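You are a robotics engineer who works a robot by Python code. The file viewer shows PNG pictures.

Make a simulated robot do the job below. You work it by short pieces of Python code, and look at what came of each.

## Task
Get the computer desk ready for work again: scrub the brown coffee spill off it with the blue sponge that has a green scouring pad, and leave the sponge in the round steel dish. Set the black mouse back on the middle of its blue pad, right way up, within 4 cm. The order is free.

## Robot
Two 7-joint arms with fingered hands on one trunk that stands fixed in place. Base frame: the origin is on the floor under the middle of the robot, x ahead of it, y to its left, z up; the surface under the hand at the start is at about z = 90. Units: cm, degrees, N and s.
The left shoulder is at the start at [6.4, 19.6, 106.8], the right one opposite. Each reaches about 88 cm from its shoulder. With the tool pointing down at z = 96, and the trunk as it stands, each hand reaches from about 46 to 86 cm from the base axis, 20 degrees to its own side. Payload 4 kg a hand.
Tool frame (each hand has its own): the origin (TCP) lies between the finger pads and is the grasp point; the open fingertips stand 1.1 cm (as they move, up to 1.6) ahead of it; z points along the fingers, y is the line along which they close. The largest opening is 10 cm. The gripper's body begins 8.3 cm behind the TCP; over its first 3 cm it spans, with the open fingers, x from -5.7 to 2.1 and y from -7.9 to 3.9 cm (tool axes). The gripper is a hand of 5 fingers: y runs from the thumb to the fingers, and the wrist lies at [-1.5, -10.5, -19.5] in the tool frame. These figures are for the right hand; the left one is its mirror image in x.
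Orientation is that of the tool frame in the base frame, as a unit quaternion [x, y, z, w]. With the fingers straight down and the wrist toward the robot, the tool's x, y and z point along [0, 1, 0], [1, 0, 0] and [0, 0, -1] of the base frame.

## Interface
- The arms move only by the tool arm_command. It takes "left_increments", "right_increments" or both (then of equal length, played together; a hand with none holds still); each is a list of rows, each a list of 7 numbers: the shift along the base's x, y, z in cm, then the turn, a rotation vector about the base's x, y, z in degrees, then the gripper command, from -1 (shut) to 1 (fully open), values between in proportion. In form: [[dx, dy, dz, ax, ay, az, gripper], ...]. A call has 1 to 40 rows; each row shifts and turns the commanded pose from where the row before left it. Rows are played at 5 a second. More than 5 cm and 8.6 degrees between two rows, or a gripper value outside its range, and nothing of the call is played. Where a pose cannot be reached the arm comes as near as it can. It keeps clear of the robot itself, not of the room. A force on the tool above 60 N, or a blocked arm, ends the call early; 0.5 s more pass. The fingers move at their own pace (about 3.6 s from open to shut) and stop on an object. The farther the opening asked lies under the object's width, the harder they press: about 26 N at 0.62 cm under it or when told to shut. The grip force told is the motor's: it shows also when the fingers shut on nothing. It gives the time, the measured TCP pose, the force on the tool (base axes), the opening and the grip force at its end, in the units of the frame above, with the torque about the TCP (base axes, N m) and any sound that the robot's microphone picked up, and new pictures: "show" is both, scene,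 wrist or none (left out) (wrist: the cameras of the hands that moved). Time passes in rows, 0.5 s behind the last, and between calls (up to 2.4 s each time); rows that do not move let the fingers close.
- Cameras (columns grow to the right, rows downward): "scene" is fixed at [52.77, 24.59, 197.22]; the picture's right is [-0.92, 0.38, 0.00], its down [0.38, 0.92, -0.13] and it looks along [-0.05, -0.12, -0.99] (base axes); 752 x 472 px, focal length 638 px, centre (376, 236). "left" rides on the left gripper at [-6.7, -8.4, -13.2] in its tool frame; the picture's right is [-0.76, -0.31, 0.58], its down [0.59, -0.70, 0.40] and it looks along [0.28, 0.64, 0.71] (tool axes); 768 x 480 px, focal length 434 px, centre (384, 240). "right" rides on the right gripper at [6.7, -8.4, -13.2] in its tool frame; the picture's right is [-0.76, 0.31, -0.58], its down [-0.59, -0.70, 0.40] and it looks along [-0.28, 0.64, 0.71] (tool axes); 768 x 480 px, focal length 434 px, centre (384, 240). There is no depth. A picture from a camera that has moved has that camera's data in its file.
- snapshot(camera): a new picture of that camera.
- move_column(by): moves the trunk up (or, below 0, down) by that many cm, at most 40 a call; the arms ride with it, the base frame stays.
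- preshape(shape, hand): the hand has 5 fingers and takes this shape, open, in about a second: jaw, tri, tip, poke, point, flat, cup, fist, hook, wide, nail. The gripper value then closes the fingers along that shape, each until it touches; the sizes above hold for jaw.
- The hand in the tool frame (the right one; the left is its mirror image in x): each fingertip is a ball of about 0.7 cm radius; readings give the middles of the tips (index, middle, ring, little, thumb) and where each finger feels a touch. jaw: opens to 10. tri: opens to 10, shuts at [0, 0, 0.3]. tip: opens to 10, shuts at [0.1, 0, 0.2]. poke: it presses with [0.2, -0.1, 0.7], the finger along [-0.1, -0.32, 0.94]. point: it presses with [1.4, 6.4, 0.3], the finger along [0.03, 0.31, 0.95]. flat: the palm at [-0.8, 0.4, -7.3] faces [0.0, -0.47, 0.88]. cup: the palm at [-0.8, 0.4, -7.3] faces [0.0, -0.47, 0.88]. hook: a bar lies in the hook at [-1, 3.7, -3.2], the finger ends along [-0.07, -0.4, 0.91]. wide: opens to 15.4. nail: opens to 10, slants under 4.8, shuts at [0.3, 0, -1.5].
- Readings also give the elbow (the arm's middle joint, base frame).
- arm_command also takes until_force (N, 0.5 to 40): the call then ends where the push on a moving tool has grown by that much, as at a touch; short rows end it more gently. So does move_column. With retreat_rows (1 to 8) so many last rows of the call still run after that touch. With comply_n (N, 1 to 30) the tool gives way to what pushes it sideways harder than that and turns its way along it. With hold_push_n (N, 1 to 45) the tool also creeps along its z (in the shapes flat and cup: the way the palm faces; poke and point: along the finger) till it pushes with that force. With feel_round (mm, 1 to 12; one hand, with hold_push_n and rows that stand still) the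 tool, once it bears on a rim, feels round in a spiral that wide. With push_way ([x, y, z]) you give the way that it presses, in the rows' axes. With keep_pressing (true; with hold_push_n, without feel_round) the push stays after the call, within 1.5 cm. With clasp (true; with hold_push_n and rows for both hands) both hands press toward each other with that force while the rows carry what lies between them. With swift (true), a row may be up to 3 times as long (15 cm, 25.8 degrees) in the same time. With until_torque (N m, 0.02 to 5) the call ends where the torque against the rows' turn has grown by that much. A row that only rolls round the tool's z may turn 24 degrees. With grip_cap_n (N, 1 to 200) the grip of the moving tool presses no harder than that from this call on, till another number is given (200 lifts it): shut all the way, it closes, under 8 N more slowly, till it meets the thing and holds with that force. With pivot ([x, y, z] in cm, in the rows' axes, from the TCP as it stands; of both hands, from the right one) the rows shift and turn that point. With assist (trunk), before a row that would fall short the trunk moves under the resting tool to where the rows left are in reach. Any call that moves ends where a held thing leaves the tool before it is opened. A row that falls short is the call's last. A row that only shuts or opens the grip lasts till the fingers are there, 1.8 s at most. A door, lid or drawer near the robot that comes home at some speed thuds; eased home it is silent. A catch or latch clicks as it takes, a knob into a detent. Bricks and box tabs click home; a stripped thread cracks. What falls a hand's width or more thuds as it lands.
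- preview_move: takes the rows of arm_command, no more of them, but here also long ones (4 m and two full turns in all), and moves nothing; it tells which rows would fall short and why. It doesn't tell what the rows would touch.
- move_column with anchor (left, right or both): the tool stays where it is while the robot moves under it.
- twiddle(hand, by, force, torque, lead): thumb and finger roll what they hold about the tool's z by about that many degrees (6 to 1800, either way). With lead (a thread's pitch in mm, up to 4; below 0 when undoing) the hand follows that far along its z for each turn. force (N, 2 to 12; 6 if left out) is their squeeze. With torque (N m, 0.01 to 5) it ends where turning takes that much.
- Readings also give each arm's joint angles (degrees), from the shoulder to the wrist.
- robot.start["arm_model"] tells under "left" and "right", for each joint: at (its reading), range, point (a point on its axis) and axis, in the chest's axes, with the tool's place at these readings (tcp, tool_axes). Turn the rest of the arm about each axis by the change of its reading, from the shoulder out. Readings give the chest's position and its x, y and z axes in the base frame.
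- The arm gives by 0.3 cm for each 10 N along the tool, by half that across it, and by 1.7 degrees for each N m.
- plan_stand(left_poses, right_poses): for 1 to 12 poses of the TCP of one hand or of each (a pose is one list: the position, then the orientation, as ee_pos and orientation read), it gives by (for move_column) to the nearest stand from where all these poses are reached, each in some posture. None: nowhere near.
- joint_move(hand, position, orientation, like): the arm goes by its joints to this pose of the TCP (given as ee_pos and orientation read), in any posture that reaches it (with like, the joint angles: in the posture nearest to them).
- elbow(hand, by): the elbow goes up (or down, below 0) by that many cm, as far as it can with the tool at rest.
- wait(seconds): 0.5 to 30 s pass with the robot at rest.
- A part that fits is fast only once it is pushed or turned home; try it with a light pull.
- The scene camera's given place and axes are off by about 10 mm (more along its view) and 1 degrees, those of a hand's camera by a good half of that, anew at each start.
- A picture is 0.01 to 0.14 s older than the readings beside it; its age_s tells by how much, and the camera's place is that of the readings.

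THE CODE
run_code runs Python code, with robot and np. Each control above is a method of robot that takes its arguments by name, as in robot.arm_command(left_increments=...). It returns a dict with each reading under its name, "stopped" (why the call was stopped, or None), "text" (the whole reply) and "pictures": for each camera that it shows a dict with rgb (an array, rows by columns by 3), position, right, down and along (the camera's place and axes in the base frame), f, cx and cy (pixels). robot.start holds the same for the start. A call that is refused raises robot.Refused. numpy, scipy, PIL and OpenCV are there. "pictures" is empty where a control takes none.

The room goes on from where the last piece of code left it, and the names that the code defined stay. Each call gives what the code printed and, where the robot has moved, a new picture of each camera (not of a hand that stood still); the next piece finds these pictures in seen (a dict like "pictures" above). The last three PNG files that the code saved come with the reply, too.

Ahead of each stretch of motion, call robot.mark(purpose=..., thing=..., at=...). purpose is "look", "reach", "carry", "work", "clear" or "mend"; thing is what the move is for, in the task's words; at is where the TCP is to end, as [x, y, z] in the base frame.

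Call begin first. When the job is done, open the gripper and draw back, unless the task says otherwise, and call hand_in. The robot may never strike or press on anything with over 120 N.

Request:
begin()

```text
The code runs in /workdir/runs/start0.
t: 0.0
left_ee_pos: [51.55, 30.37, 115.21]
left_orientation: [0.707, 0.707, -0.001, 0.0]
left_wrist_force: [0.0, 0.2, 0.3]
left_wrist_torque: [0.02, 0.0, 0.01]
left_opening: 10.0
left_finger_force: 0.0
left_shape: jaw
left_fingertips: [[-0.61, 5.48, 0.02], [1.15, 5.77, 0.35], [2.74, 5.83, 0.04], [4.28, 5.28, -2.1], [0.01, -5.74, 0.27]]
left_joint angles: [98.5, 53.7, -36.3, 102.7, 72.6, -115.2, 35.0]
left_elbow: [28.17, 46.04, 109.46]
right_ee_pos: [44.54, -7.05, 118.38]
right_orientation: [0.707, 0.707, 0.0, 0.0]
right_wrist_force: [-0.1, -0.6, -0.1]
right_wrist_torque: [-0.01, 0.01, 0.01]
right_opening: 9.99
right_finger_force: 0.0
right_shape: jaw
right_fingertips: [[0.55, 5.52, 0.08], [-1.13, 5.64, 0.35], [-2.83, 5.7, -0.03], [-4.32, 5.3, -2.11], [0.0, -5.83, 0.33]]
right_joint angles: [123.3, 31.8, -60.3, 109.5, 87.4, -115.2, 74.5]
right_elbow: [33.67, -35.19, 121.03]
trunk travel left (down, up): [-26.8, 47.9]
chest position: [4.57, -0.04, 107.11]
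chest axes: [[0.9888, -0.0001, -0.1493], [0.0001, 1.0, -0.0001], [0.1493, 0.0001, 0.9888]]
at 0 s; pictures: scene, right, left
```

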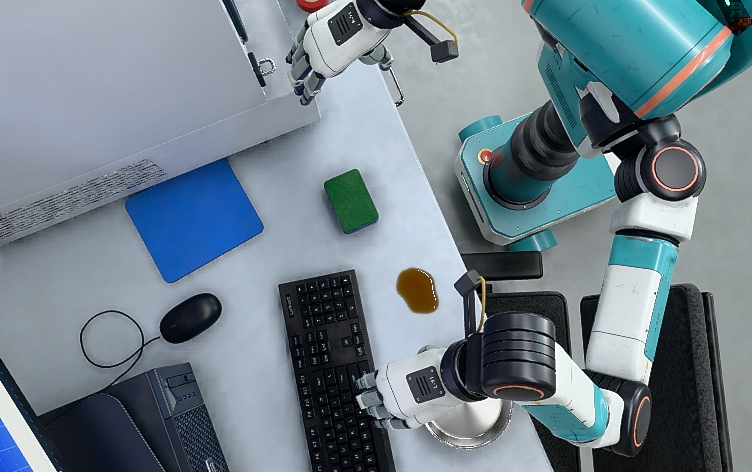

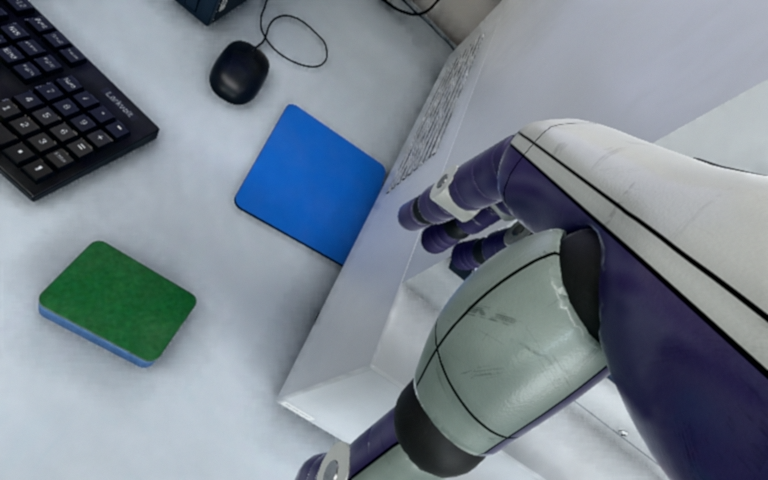

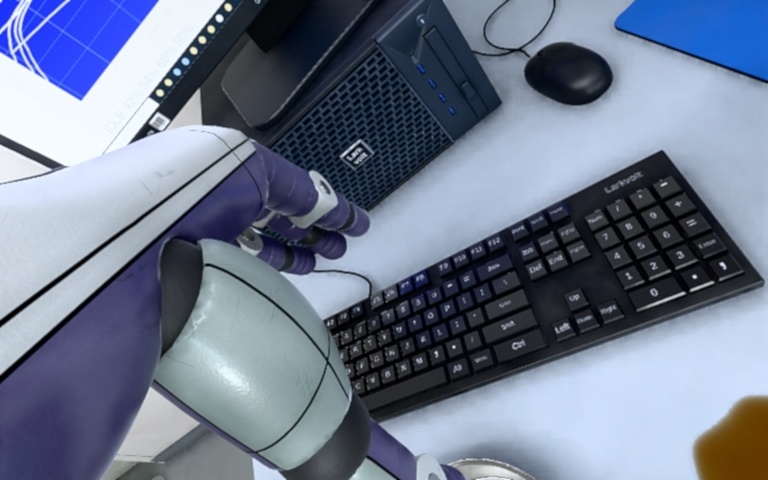

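```python
from PIL import Image
S=robot.start
print(S.keys())
P=S['pictures']
for k,v in P.items():
    print(k,{a:(b if a!='rgb' else b.shape) for a,b in v.items()})
print(S['arm_model'])
def up(img,name,box=None,s=2):
    im=Image.fromarray(img)
    if box: im=im.crop(box)
    im=im.resize((im.width*s,im.height*s),Image.LANCZOS); im.save(name)
up(P['scene']['rgb'],'a.png',None,2)
up(P['right']['rgb'],'b.png',None,2)
up(P['left']['rgb'],'c.png',None,2)
```

```text
dict_keys(['stopped', 'text', 't', 'left_ee_pos', 'left_orientation', 'left_wrist_force', 'left_wrist_torque', 'left_opening', 'left_finger_force', 'left_shape', 'left_fingertips', 'left_joint angles', 'left_elbow', 'right_ee_pos', 'right_orientation', 'right_wrist_force', 'right_wrist_torque', 'right_opening', 'right_finger_force', 'right_shape', 'right_fingertips', 'right_joint angles', 'right_elbow', 'trunk travel left (down, up)', 'chest position', 'chest axes', 'pictures', 'arm_model'])
scene {'position': array([ 52.77,  24.59, 197.22]), 'right': array([-0.9246,  0.3809,  0.    ]), 'down': array([ 0.3776,  0.9167, -0.1308]), 'along': array([-0.0498, -0.1209, -0.9914]), 'f': 637.9, 'cx': 376.0, 'cy': 236.0, 'age_s': 0.098, 'rgb': (472, 752, 3)}
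right {'position': array([ 36.18,  -0.41, 131.65]), 'right': array([ 0.306 , -0.7575,  0.5768]), 'down': array([-0.7029, -0.5883, -0.3997]), 'along': array([ 0.6421, -0.2831, -0.7125]), 'f': 433.5, 'cx': 384.0, 'cy': 240.0, 'age_s': 0.076, 'rgb': (480, 768, 3)}
left {'position': array([ 43.24,  23.83, 128.32]), 'right': array([-0.3058, -0.757 , -0.5775]), 'down': array([-0.7037,  0.5882, -0.3985]), 'along': array([ 0.6413,  0.2846, -0.7125]), 'f': 433.5, 'cx': 384.0, 'cy': 240.0, 'age_s': 0.098, 'rgb': (480, 768, 3)}
{'left': {'at': [98.5, 53.66, -36.28, 102.69, 72.63, -115.17, 35.04], 'range': [[-66.0, 170.0], [-23.0, 147.0], [-147.0, 147.0], [2.0, 144.0], [-164.0, 164.0], [-115.0, 115.0], [-172.0, 172.0]], 'point': [[1.95, 12.51, 0.03], [1.95, 19.61, 0.03], [7.98, 27.9, 0.93], [23.13, 46.19, 5.68], [27.28, 43.09, 14.91], [31.9, 31.91, 32.74], [35.83, 31.9, 28.89]], 'axis': [[0.0, -1.0, -0.0001], [-0.1483, -0.0001, 0.9889], [-0.586, -0.8055, -0.0879], [0.73, -0.4776, -0.4889], [-0.2145, 0.519, -0.8274], [-0.4014, -0.8191, -0.4097], [-0.7147, 0.0003, 0.6995]], 'slides': [False, False, False, False, False, False, False], 'tcp': [45.22, 30.4, 15.04], 'tool_axes': [[-0.0002, 1.0, -0.0007], [0.9887, 0.0003, 0.1498], [0.1498, -0.0006, -0.9887]]}, 'right': {'at': [123.32, 31.75, -60.29, 109.55, 87.43, -115.17, 74.51], 'range': [[-66.0, 170.0], [-23.0, 147.0], [-147.0, 147.0], [2.0, 144.0], [-164.0, 164.0], [-115.0, 115.0], [-172.0, 172.0]], 'point': [[1.95, -12.53, 0.02], [1.95, -19.63, 0.02], [9.26, -25.05, 4.84], [26.66, -35.44, 18.09], [27.45, -27.36, 24.87], [24.55, -8.57, 35.01], [28.48, -8.57, 31.17]], 'axis': [[0.0, -1.0, -0.0001], [0.5496, 0.0001, -0.8354], [0.7104, -0.5263, 0.4673], [-0.6953, -0.4215, 0.5822], [-0.1346, 0.872, 0.4707], [0.6742, -0.2675, 0.6884], [0.7145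, 0.0002, -0.6997]], 'slides': [False, False, False, False, False, False, False], 'tcp': [37.86, -7.07, 17.31], 'tool_axes': [[0.0002, 1.0, 0.0005], [0.9888, -0.0003, 0.1495], [0.1495, 0.0005, -0.9888]]}}
at 0 s; pictures: a.png, b.png, c.png
```

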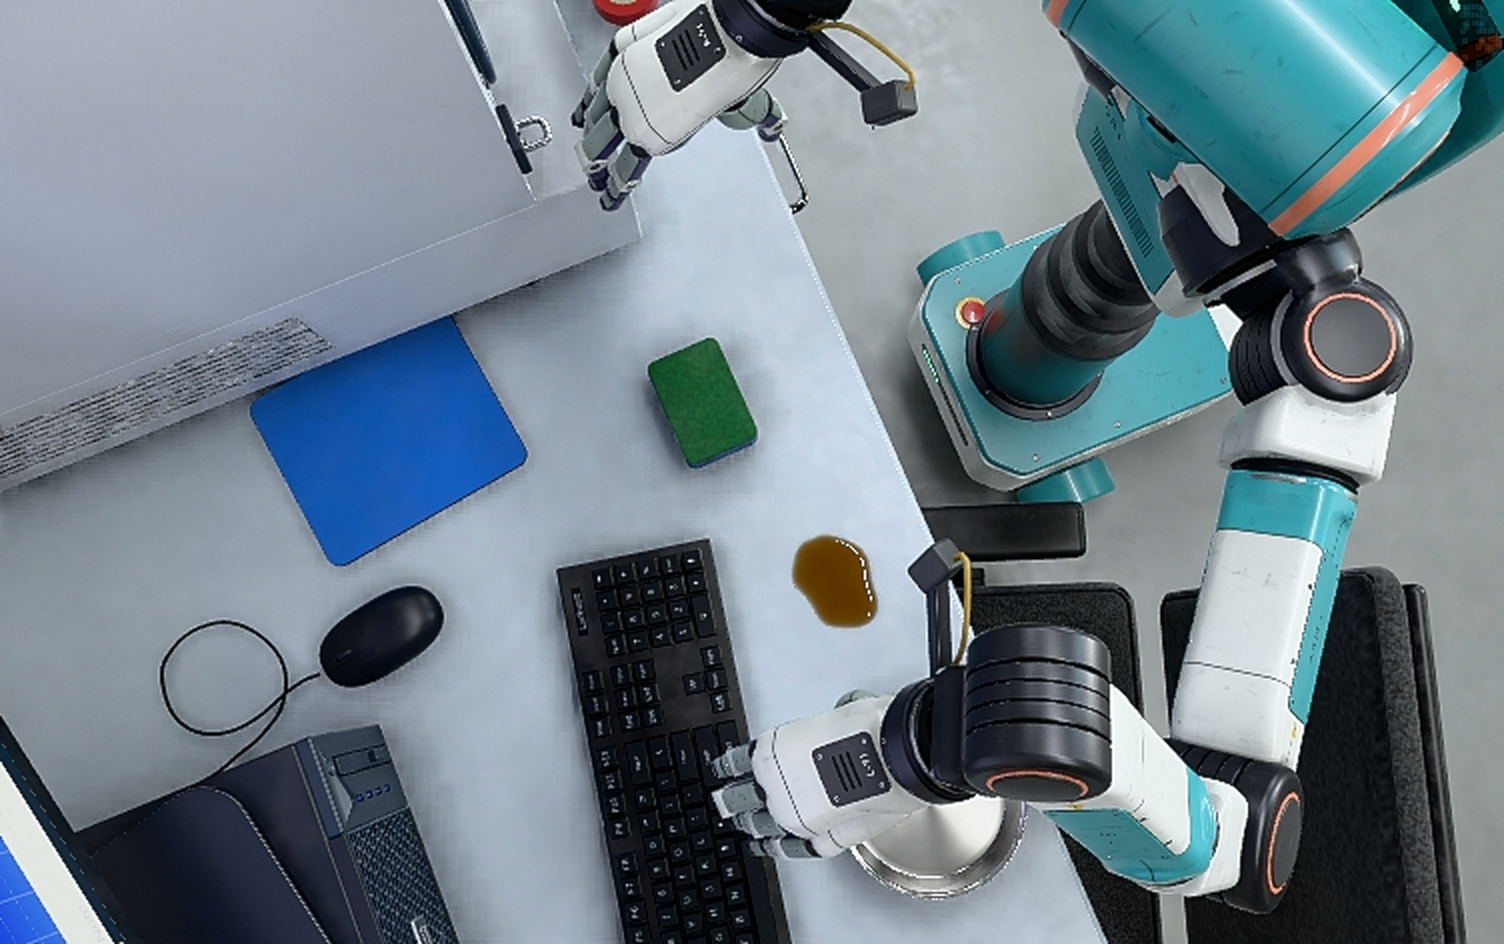

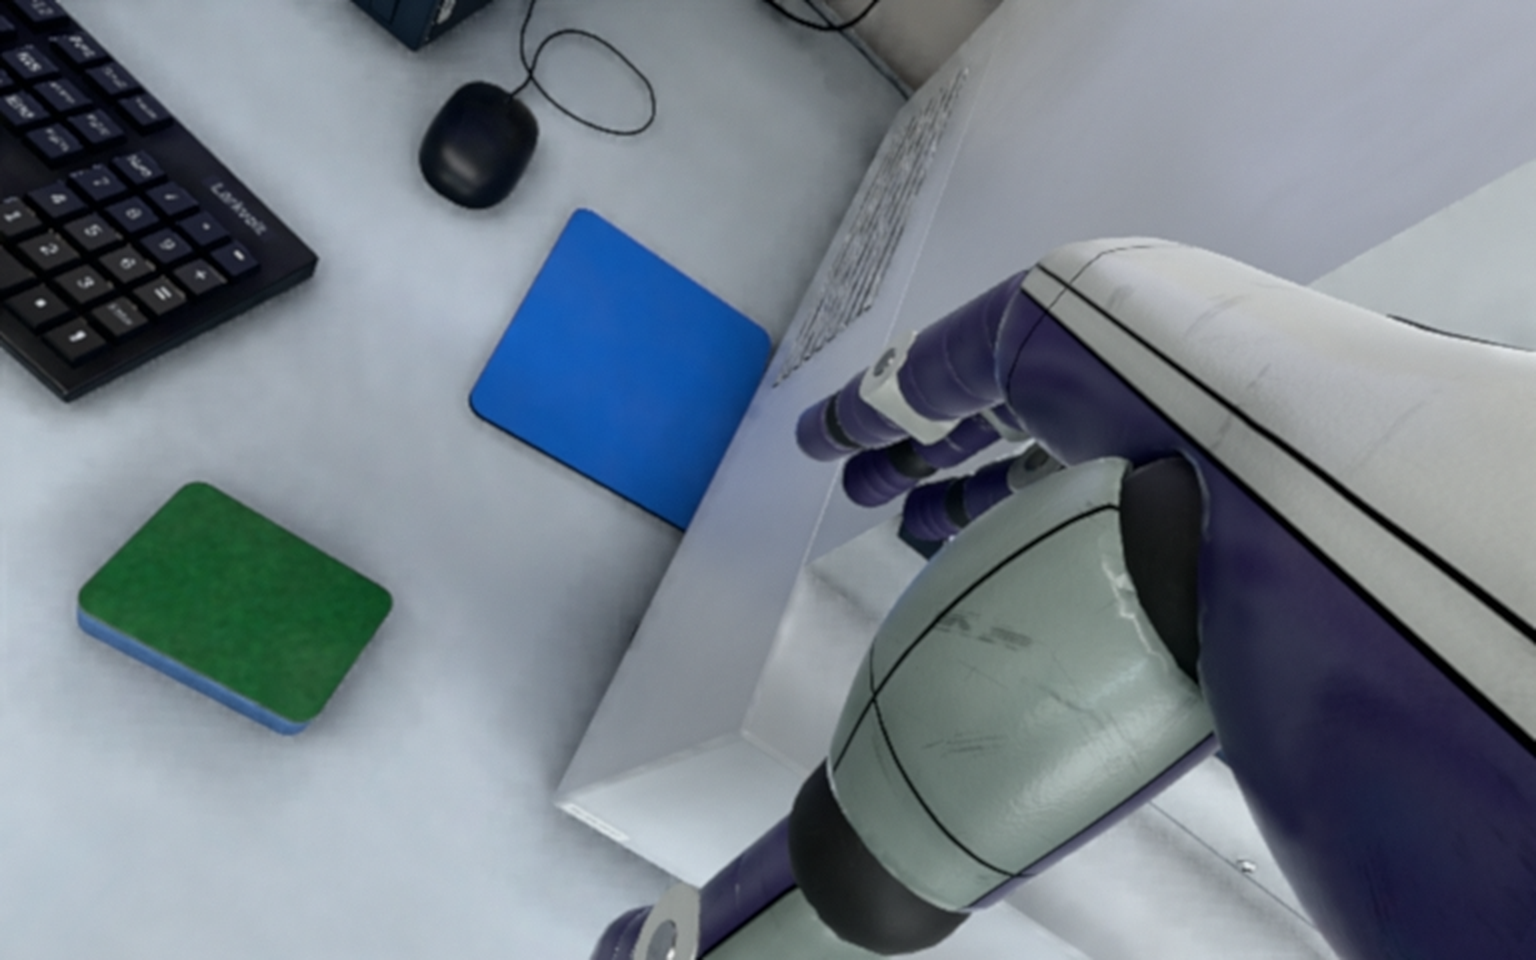

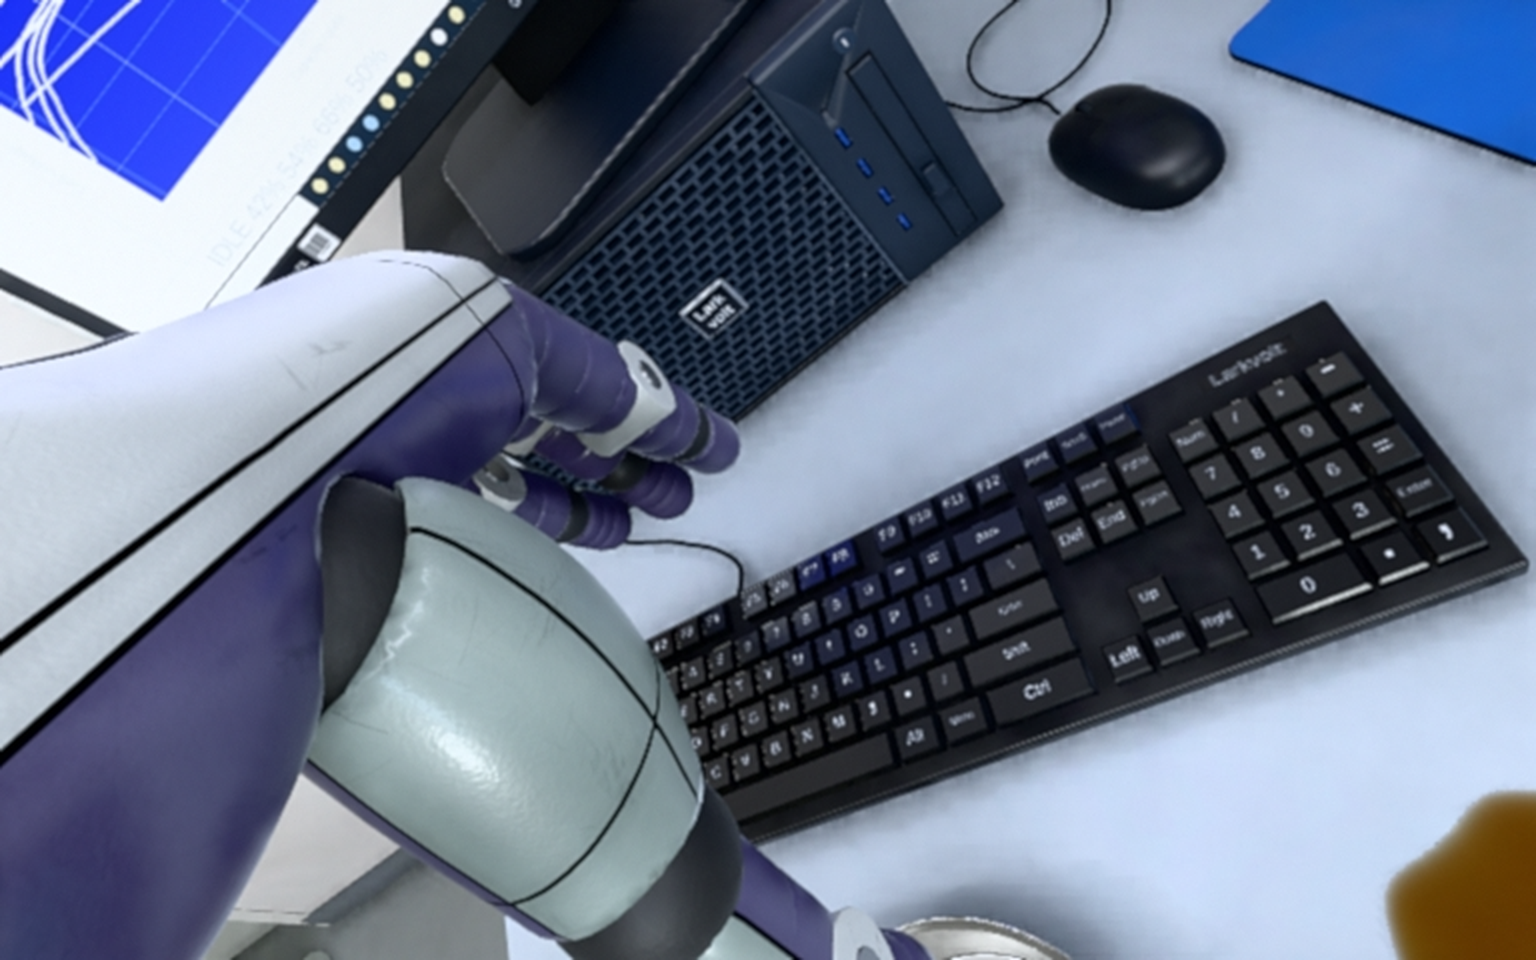

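```python
def ray(c,u,v):
    d=np.array(c['along'])+np.array(c['right'])*(u-c['cx'])/c['f']+np.array(c['down'])*(v-c['cy'])/c['f']
    return np.array(c['position']),d/np.linalg.norm(d)
def onz(c,u,v,z):
    o,d=ray(c,u,v); return o+d*(z-o[2])/d[2]
def tri(*obs):
    A=np.zeros((3,3));b=np.zeros(3);R=[]
    for c,u,v in obs:
        o,d=ray(c,u,v);M=np.eye(3)-np.outer(d,d);A+=M;b+=M@o;R.append((o,M))
    p=np.linalg.solve(A,b)
    return p.round(2),[round(float(np.linalg.norm(M@(p-o))),2) for o,M in R]
def proj(c,p):
    q=np.array(p)-c['position']; z=q@c['along']
    return np.array([c['cx']+c['f']*(q@c['right'])/z,c['cy']+c['f']*(q@c['down'])/z])
np.set_printoptions(precision=2,suppress=True)
sc,ri,le=P['scene'],P['right'],P['left']
print('pad corner far-left',tri((sc,337/2,567/2),(ri,580/2,207/2),(le,1228/2,50/2)))
print('pad corner near-left',tri((sc,528/2,460/2),(ri,468/2,405/2)))
print('pad corner far-right',tri((sc,249/2,402/2),(ri,771/2,337/2)))
print('kbd far right',tri((sc,557/2,569/2),(ri,318/2,260/2),(le,1325/2,301/2)))
print('kbd near right',tri((sc,709/2,539/2),(ri,66/2,394/2),(le,1527/2,562/2)))
print('mouse cord',tri((sc,320/2,675/2),(ri,512/2,95/2),(le,1058/2,113/2)))
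print('pc corner bottom',tri((sc,381/2,726/2),(ri,415/2,50/2),(le,1003/2,205/2)))
print('sponge corners')
for a,b in [((648,365),(393,600)),((714,336),(300,725)),((758,438),(76,602)),((692,467),(197,480))]:
    print(tri((sc,a[0]/2,a[1]/2),(ri,b[0]/2,b[1]/2)))
print('box corner',tri((sc,641/2,238/2),(ri,556/2,803/2)))
for n,(u,v) in dict(spill=(835,580),sp1=(794,570),sp2=(830,535),sp3=(877,605),sp4=(850,628),dish=(937,815),dishb=(937,898),dishr=(1024,815),mouse=(382,636),edge1=(790,210),edge2=(925,520),edge3=(1108,940)).items():
    print(n,onz(sc,u/2,v/2,90))
```

```text
pad corner far-left (array([83.18,  4.4 , 89.01]), [1.1, 1.01, 0.29])
pad corner near-left (array([65.17,  2.  , 88.25]), [1.04, 1.04])
pad corner far-right (array([ 84.98, -11.57,  89.84]), [1.04, 1.04])
kbd far right (array([65.83, 11.93, 90.24]), [0.99, 0.69, 0.42])
kbd near right (array([53.  , 14.39, 89.42]), [0.95, 0.55, 0.6])
mouse cord (array([87.64, 12.48, 89.21]), [1.05, 0.87, 0.19])
pc corner bottom (array([84.51, 18.34, 89.2 ]), [1.13, 1.03, 0.17])
sponge corners
(array([52.47, -1.14, 90.41]), [0.86, 0.86])
(array([46.2 , -1.38, 89.2 ]), [0.64, 0.64])
(array([46.18,  8.37, 88.58]), [0.64, 0.64])
(array([52.47,  8.49, 89.83]), [0.86, 0.86])
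box corner (array([ 48.55, -12.19,  90.5 ]), [1.18, 1.18])
spill [44.43 22.61 90.  ]
sp1 [47.28 20.53 90.  ]
sp2 [43.35 18.97 90.  ]
sp3 [41.99 25.87 90.  ]
sp4 [44.82 26.77 90.  ]
dish [44.17 43.47 90.  ]
dishb [46.78 49.5  90.  ]
dishr [37.58 46.19 90.  ]
mouse [81.15 12.52 90.  ]
edge1 [35.55 -8.52 90.  ]
edge2 [35.45 20.85 90.  ]
edge3 [35.31 57.77 90.  ]
at 0 s; pictures: none, as the robot has not moved
```

```python
from scipy.spatial.transform import Rotation as Rot
from PIL import ImageDraw
def tips(S,h):
    R=Rot.from_quat(S[h+'_orientation']); return R.apply(np.array(S[h+'_fingertips']))+np.array(S[h+'_ee_pos'])
def crop(c,box,s,name,pts=(),gamma=1.0,grid=True):
    img=(255*(c['rgb']/255.)**gamma).astype(np.uint8)
    im=Image.fromarray(img).crop(box); im=im.resize((im.width*s,im.height*s),Image.BICUBIC)
    d=ImageDraw.Draw(im)
    if grid:
        st=20 if s>=4 else 50
        for x in range((box[0]//st+1)*st,box[2],st):
            d.line([((x-box[0])*s,0),((x-box[0])*s,8)],fill=(255,255,0)); d.text(((x-box[0])*s+2,8),str(x),fill=(255,0,0))
        for y in range((box[1]//st+1)*st,box[3],st):
            d.line([(0,(y-box[1])*s),(8,(y-box[1])*s)],fill=(255,255,0)); d.text((10,(y-box[1])*s-4),str(y),fill=(255,0,0))
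    for p in pts:
        if len(p)==4:
            u,v=proj(c,p[:3]); r=p[3]*c['f']/((np.array(p[:3])-c['position'])@c['along'])*s
        elif len(p)==3: (u,v),r=proj(c,p),2
        else: (u,v),r=p,2
        x,y=(u-box[0])*s,(v-box[1])*s
        d.ellipse([x-r,y-r,x+r,y+r],outline=(255,0,0))
    im.save(name)
T=[list(p)+[0.7] for h in ('left','right') for p in tips(S,h)]
crop(sc,(260,0,480,250),5,'a.png',T,0.8)
crop(sc,(270,250,540,472),5,'b.png',T,0.7)
crop(le,(200,150,560,480),3,'c.png',T[:5],0.8)
```

```text
at 0 s; pictures: a.png, b.png, c.png
```

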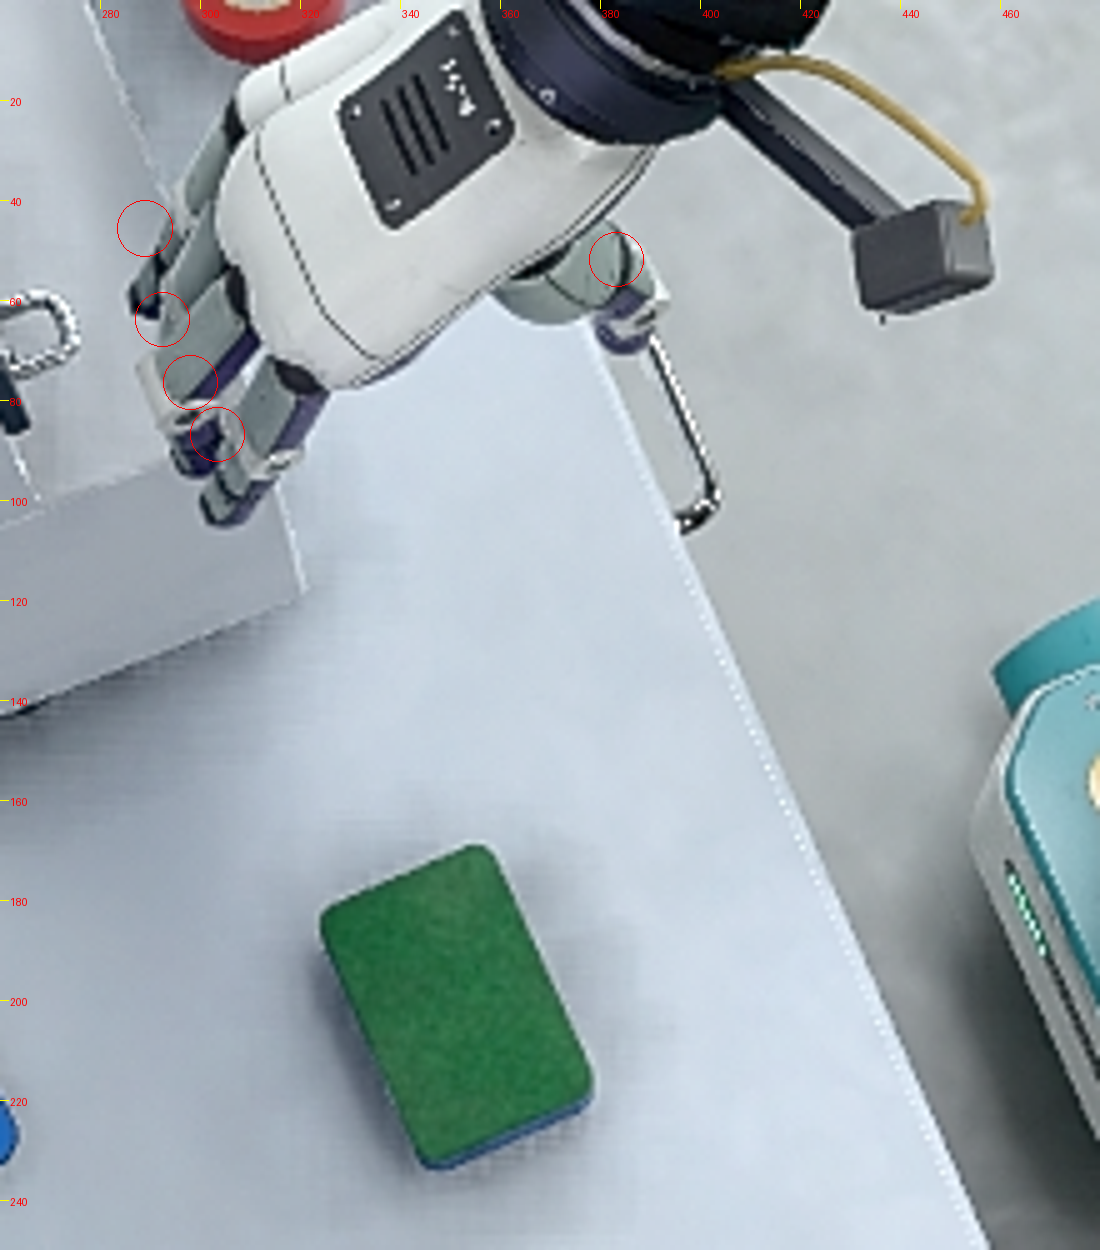

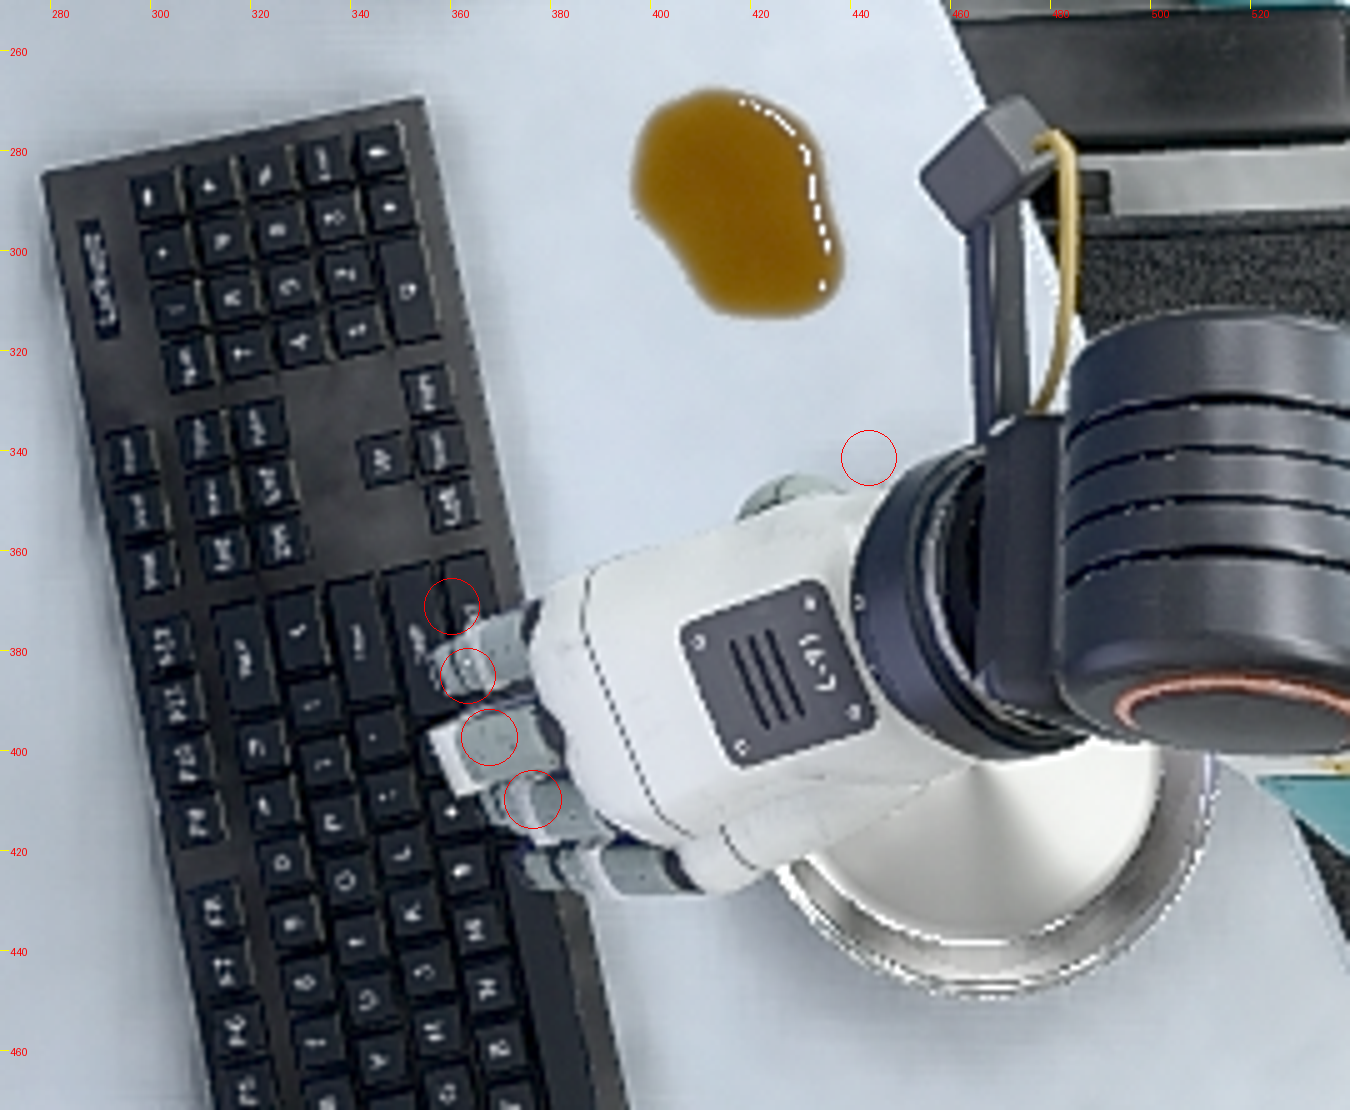

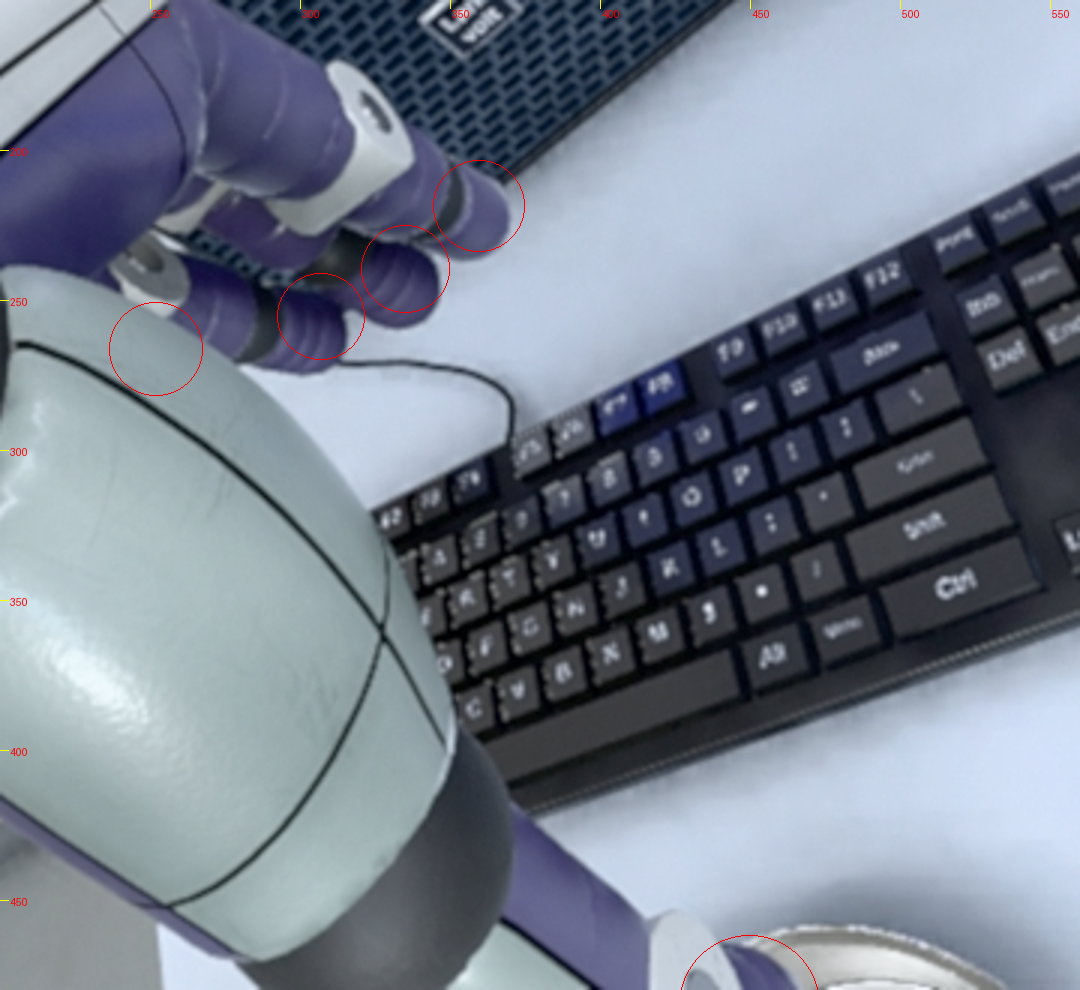

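```python
from scipy.optimize import least_squares
ks={'-':(148,196),'+':(209,186),'=':(265,175),',':(378,151),'*':(162,251),'9':(222,242),'6':(277,230),'3':(335,217),'.':(390,206),'8':(232,298),'5':(290,286),'2':(346,273),'0':(407,291),'7':(243,353),'4':(300,342),'1':(357,329),'up':(382,462),'F9':(198,820),'F12':(162,647)}
kl={'-':(1328,369),'+':(1356,408),'=':(1382,447),',':(1447,531),'*':(1280,393),'9':(1306,431),'6':(1332,470),'3':(1360,510),'.':(1389,553),'8':(1258,453),'5':(1282,491),'2':(1308,532),'0':(1308,585),'7':(1211,473),'4':(1234,511),'1':(1257,553),'up':(1149,594),'F9':(888,533),'F12':(988,484)}
kr={'-':(238,259),'+':(202,275),'=':(163,293),',':(82,338),'*':(206,227),'9':(167,245),'6':(127,263),'3':(86,282),'.':(41,303),'8':(133,214),'5':(92,230),'2':(52,249),'7':(102,182),'4':(59,198),'1':(12,216)}
OBS=[]  # (point, camname, pic, u, v)
for k,(x,y) in ks.items(): OBS.append((k,'scene',sc,270+x/5,250+y/5))
for k,(x,y) in kl.items(): OBS.append((k,'left',le,x/2,y/2))
for k,(x,y) in kr.items(): OBS.append((k,'right',ri,x/2,y/2))
for k,o in {'padFL':{'scene':(338,566),'right':(581,208),'left':(1229,49)},'padNL':{'scene':(527,458),'right':(470,403)},'padFR':{'scene':(251,404),'right':(769,337)},
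  'kFR':{'scene':(557,569),'right':(318,260),'left':(1325,301)},'kNR':{'scene':(709,539),'right':(66,394),'left':(1527,562)},'cord':{'scene':(320,675),'right':(512,95),'left':(1058,113)},
  'cross':{'scene':(286,692),'right':(531,72),'left':(1030,99)},'pc':{'scene':(381,726),'right':(415,50),'left':(1003,205)},'box':{'scene':(641,238),'right':(556,803)}}.items():
    for cn,(x,y) in o.items(): OBS.append((k,cn,P[cn],x/2,y/2))
tl,tr=tips(S,'left'),tips(S,'right')
KN=[(tr[0],'scene',sc,305,100.6),(tr[1],'scene',sc,299,90.4),(tr[4],'scene',sc,384.2,65.6),(tr[3],'scene',sc,290.4,59.4),(tl[0],'scene',sc,361,384.6),(tl[3],'scene',sc,379,423.2),
 (tl[0],'left',le,356,221.7),(tl[1],'left',le,332.3,244.7),(tl[2],'left',le,301.7,260.7),(tr[0],'right',ri,413,216),(tr[1],'right',ri,435.5,239),(tr[2],'right',ri,466,256.5)]
def corr(c,x):
    M=np.array([c['right'],c['down'],c['along']]).T
    M2=M@Rot.from_rotvec(np.radians(x[3:6])).as_matrix()
    d=dict(c); d['position']=np.array(c['position'])+M@x[:3]; d['right'],d['down'],d['along']=M2.T; return d
CN=['scene','left','right']
def BA():
    names=sorted({o[0] for o in OBS})
    p0=np.array([tri(*[(o[2],o[3],o[4]) for o in OBS if o[0]==n])[0] for n in names])
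    def res(x):
        cx={n:x[6*i:6*i+6] for i,n in enumerate(CN)}; pts=dict(zip(names,x[18:].reshape(-1,3)))
        cache={}
        def C(cn,c):
            if id(c) not in cache: cache[id(c)]=corr(c,cx[cn])
            return cache[id(c)]
        r=[]
        for k,cn,c,u,v in OBS: r+=list((proj(C(cn,c),pts[k])-(u,v))/0.7)
        for p,cn,c,u,v in KN: r+=list((proj(C(cn,c),p)-(u,v))/(1.2 if cn=='scene' else 2))
        r+=list(cx['scene']/[1,1,1.5,1,1,1])+list(cx['left']/0.5)+list(cx['right']/0.5)
        return np.array(r)
    s=least_squares(res,np.r_[np.zeros(18),p0.ravel()],loss='soft_l1')
    return {n:s.x[6*i:6*i+6] for i,n in enumerate(CN)},dict(zip(names,s.x[18:].reshape(-1,3))),s
CX,PT,s=BA()
print(CX, np.sqrt(np.mean(s.fun**2)), np.abs(s.fun).max())
for k,v in PT.items(): print(k,v)
print(s.fun[-18-2*len(KN):-18])
SC,LE,RI=[corr(P[n],CX[n]) for n in CN]
crop(ri,(20,220,220,390),6,'a.png')
crop(sc,(60,140,280,400),5,'b.png',gamma=0.6)
crop(le,(460,0,680,130),6,'c.png',gamma=0.55)
```

```text
{'scene': array([-0.29, -0.81, -0.27,  0.59,  0.11,  0.03]), 'left': array([ 0.  , -0.02, -0.12,  0.59,  0.59, -0.15]), 'right': array([-0.01,  0.25, -0.16,  0.13, -0.53,  0.26])} 0.43061104216438534 1.8761650971823738
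* [62.09 15.31 92.48]
+ [59.87 13.82 92.34]
, [54.32 14.82 91.95]
- [61.83 13.42 92.34]
. [54.6  16.72 92.13]
0 [55.14 19.48 92.01]
1 [57.11 20.08 92.21]
2 [56.81 18.19 92.2 ]
3 [56.43 16.37 92.24]
4 [59.   19.69 92.33]
5 [58.6  17.89 92.38]
6 [58.28 16.05 92.28]
7 [60.89 19.35 92.36]
8 [60.48 17.53 92.37]
9 [60.15 15.69 92.37]
= [58.04 14.22 92.24]
F12 [66.74 27.12 92.43]
F9 [67.62 32.56 92.7 ]
box [ 47.89 -12.59  91.9 ]
cord [86.29 11.78 90.57]
cross [89.36 12.07 90.46]
kFR [64.83 11.3  91.82]
kNR [52.27 13.72 91.33]
padFL [81.94  3.79 90.29]
padFR [ 84.08 -11.95  90.35]
padNL [63.94  1.35 90.5 ]
pc [83.23 17.5  90.56]
up [57.98 24.28 92.29]
[-0.18 -0.07  0.34 -0.23 -0.08  0.12  0.04  0.33  0.44 -0.35 -0.97 -0.18
 -0.34  0.92 -0.73 -0.17  0.49 -0.31 -0.11  0.82  0.14  0.1   0.22 -0.5 ]
at 0 s; pictures: a.png, b.png, c.png
```

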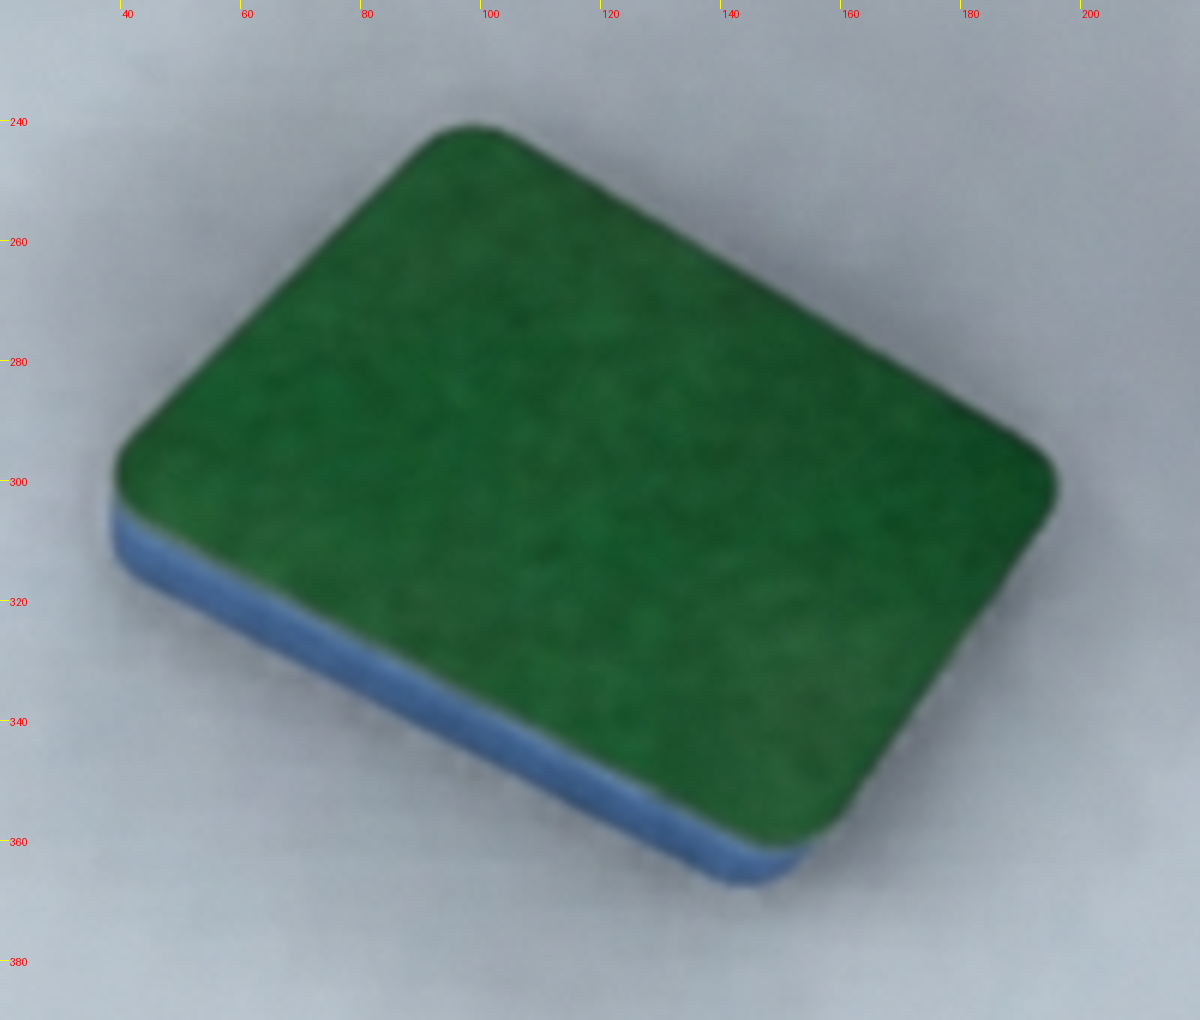

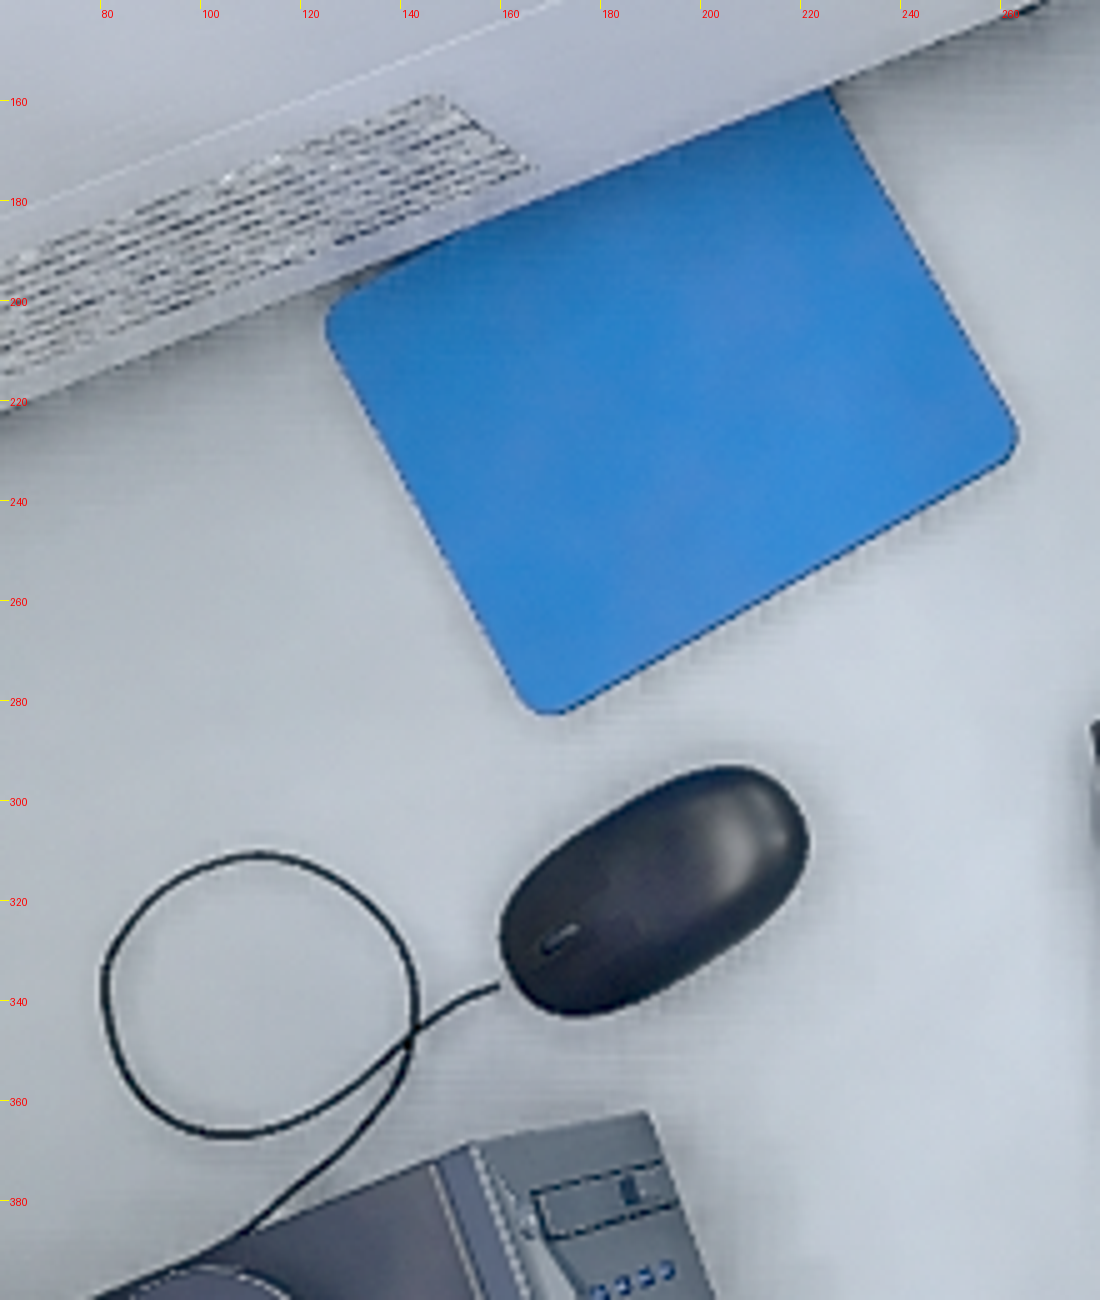

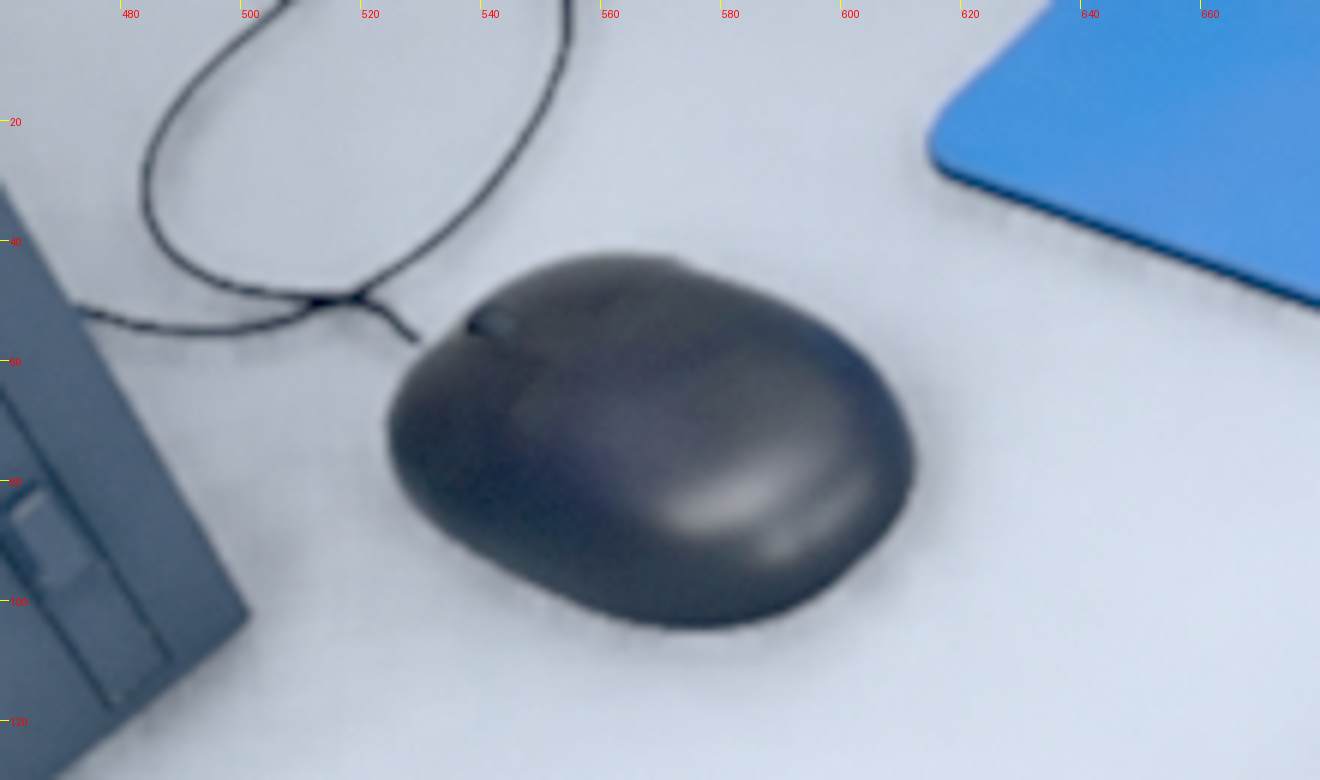

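```python
import cv2
def contour(c,mask,seed):
    n,l=cv2.connectedComponents(mask.astype(np.uint8)); m=(l==l[seed[1],seed[0]]).astype(np.uint8)
    cs,_=cv2.findContours(cv2.resize(m,None,fx=4,fy=4,interpolation=cv2.INTER_NEAREST),cv2.RETR_EXTERNAL,cv2.CHAIN_APPROX_NONE)
    return (max(cs,key=len)[::3,0]+0.5)/4
def rect(c,ct,z):
    q=np.array([onz(c,u,v,z)[:2] for u,v in ct],np.float32); r=cv2.minAreaRect(q); return np.array([*r[0],*r[1],r[2]])
def green(c):
    a=c['rgb'].astype(int); return (a[...,1]>a[...,2]+8)&(a[...,1]>a[...,0]+15)
g1=contour(sc,green(sc),(350,200)); g2=contour(ri,green(ri),(120,300))
for z in (92,92.5,93,93.5,94): print(z,rect(SC,g1,z),rect(RI,g2,z))
print('sponge bottom near edge',onz(RI,20+140/6,220+582/6,90.1),onz(RI,20+710/6,220+877/6,90.1))
def brown(c):
    a=c['rgb'].astype(int); return (a[...,0]>a[...,2]+10)
sp=contour(sc,brown(sc),(417,290)); SP=np.array([onz(SC,u,v,90.1) for u,v in sp]); print('spill',SP.min(0),SP.max(0),rect(SC,sp,90.1))
def dark(c,t=90,k=5):
    return cv2.morphologyEx((c['rgb'].max(2)<t).astype(np.uint8),cv2.MORPH_OPEN,np.ones((k,k)))
m1=contour(sc,dark(sc,100,3),(180,325)); m2=contour(ri,dark(ri,90),(245,60)); m3=contour(le,dark(le,110),(545,75))
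for z in (91,91.5,92): print('mouse',z,rect(SC,m1,z))
print('wheel',tri((SC,60+560/5,140+939/5),(LE,460+492/6,323/6)))
print('pc top corner',tri((SC,60+472/5,140+1145/5),(LE,862/2,-3/2)), tri((SC,331/2,838/2),(LE,752/2,82/2)),tri((SC,408/2,809/2),(LE,908/2,285/2)))
print('box top corner',tri((SC,535/2,200/2),(RI,806/2,567/2)),'step',tri((SC,628/2,172/2),(RI,742/2,735/2)))
def ortho(c,z,x0,x1,y0,y1,s=12,name='a.png',gamma=0.75,pts=()):
    X,Y=np.meshgrid(np.arange(x1,x0,-1/s),np.arange(y1,y0,-1/s),indexing='ij')
    Q=np.stack([X,Y,np.full_like(X,z)],-1)-c['position']; zz=Q@c['along']
    U=c['cx']+c['f']*(Q@c['right'])/zz-0.5; V=c['cy']+c['f']*(Q@c['down'])/zz-0.5
    U[zz<0]=-10
    img=cv2.remap(c['rgb'],U.astype(np.float32),V.astype(np.float32),cv2.INTER_CUBIC)
    im=Image.fromarray((255*(img/255.)**gamma).astype(np.uint8)); d=ImageDraw.Draw(im,'RGBA')
    for x in range(int(np.ceil(x0/5))*5,int(x1)+1,5): d.line([(0,(x1-x)*s),(im.width,(x1-x)*s)],fill=(255,255,0,70)); d.text((2,(x1-x)*s),str(x),fill=(255,0,0))
    for y in range(int(np.ceil(y0/5))*5,int(y1)+1,5): d.line([((y1-y)*s,0),((y1-y)*s,im.height)],fill=(255,255,0,70)); d.text(((y1-y)*s,2),str(y),fill=(255,0,0))
    for p in pts:
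        x,y=(y1-p[1])*s,(x1-p[0])*s; r=0.7*s; d.ellipse([x-r,y-r,x+r,y+r],outline=(255,0,0))
    im.save(name)
ortho(SC,90.1,25,110,-30,60,13)
crop(ri,(260,0,620,480),3,'b.png')
```

```text
92 [48.36  2.71  6.66  9.61  1.64] [48.72  3.06  6.72  9.75  1.41]
92.5 [48.38  2.81  6.63  9.57  1.64] [48.56  3.01  6.64  9.63  1.41]
93 [48.4   2.91  6.6   9.52  1.64] [48.39  2.97  6.55  9.51  1.41]
93.5 [48.42  3.01  6.57  9.48  1.64] [48.23  2.92  6.47  9.38  1.41]
94 [48.44  3.11  6.54  9.43  1.64] [48.07  2.88  6.38  9.26  1.41]
sponge bottom near edge [45.1   6.92 90.1 ] [45.29 -0.97 90.1 ]
spill [40.5  16.84 90.1 ] [47.03 25.25 90.1 ] [43.94 20.99  8.21  6.61 79.92]
mouse 91 [80.41 10.82 10.95  6.13 11.65]
mouse 91.5 [80.28 10.88 10.9   6.1  11.65]
mouse 92 [80.15 10.94 10.85  6.08 11.65]
wheel (array([83.41, 11.25, 92.3 ]), [0.03, 0.03])
pc top corner (array([ 83.64,  17.75, 106.19]), [0.37, 0.37]) (array([ 84.36,  24.39, 106.5 ]), [0.0, 0.0]) (array([83.42, 24.67, 90.18]), [0.07, 0.07])
box top corner (array([ 54.74, -12.45, 108.05]), [0.1, 0.1]) step (array([ 47.63, -12.07, 108.11]), [0.13, 0.13])
at 0 s; pictures: a.png, b.png
```

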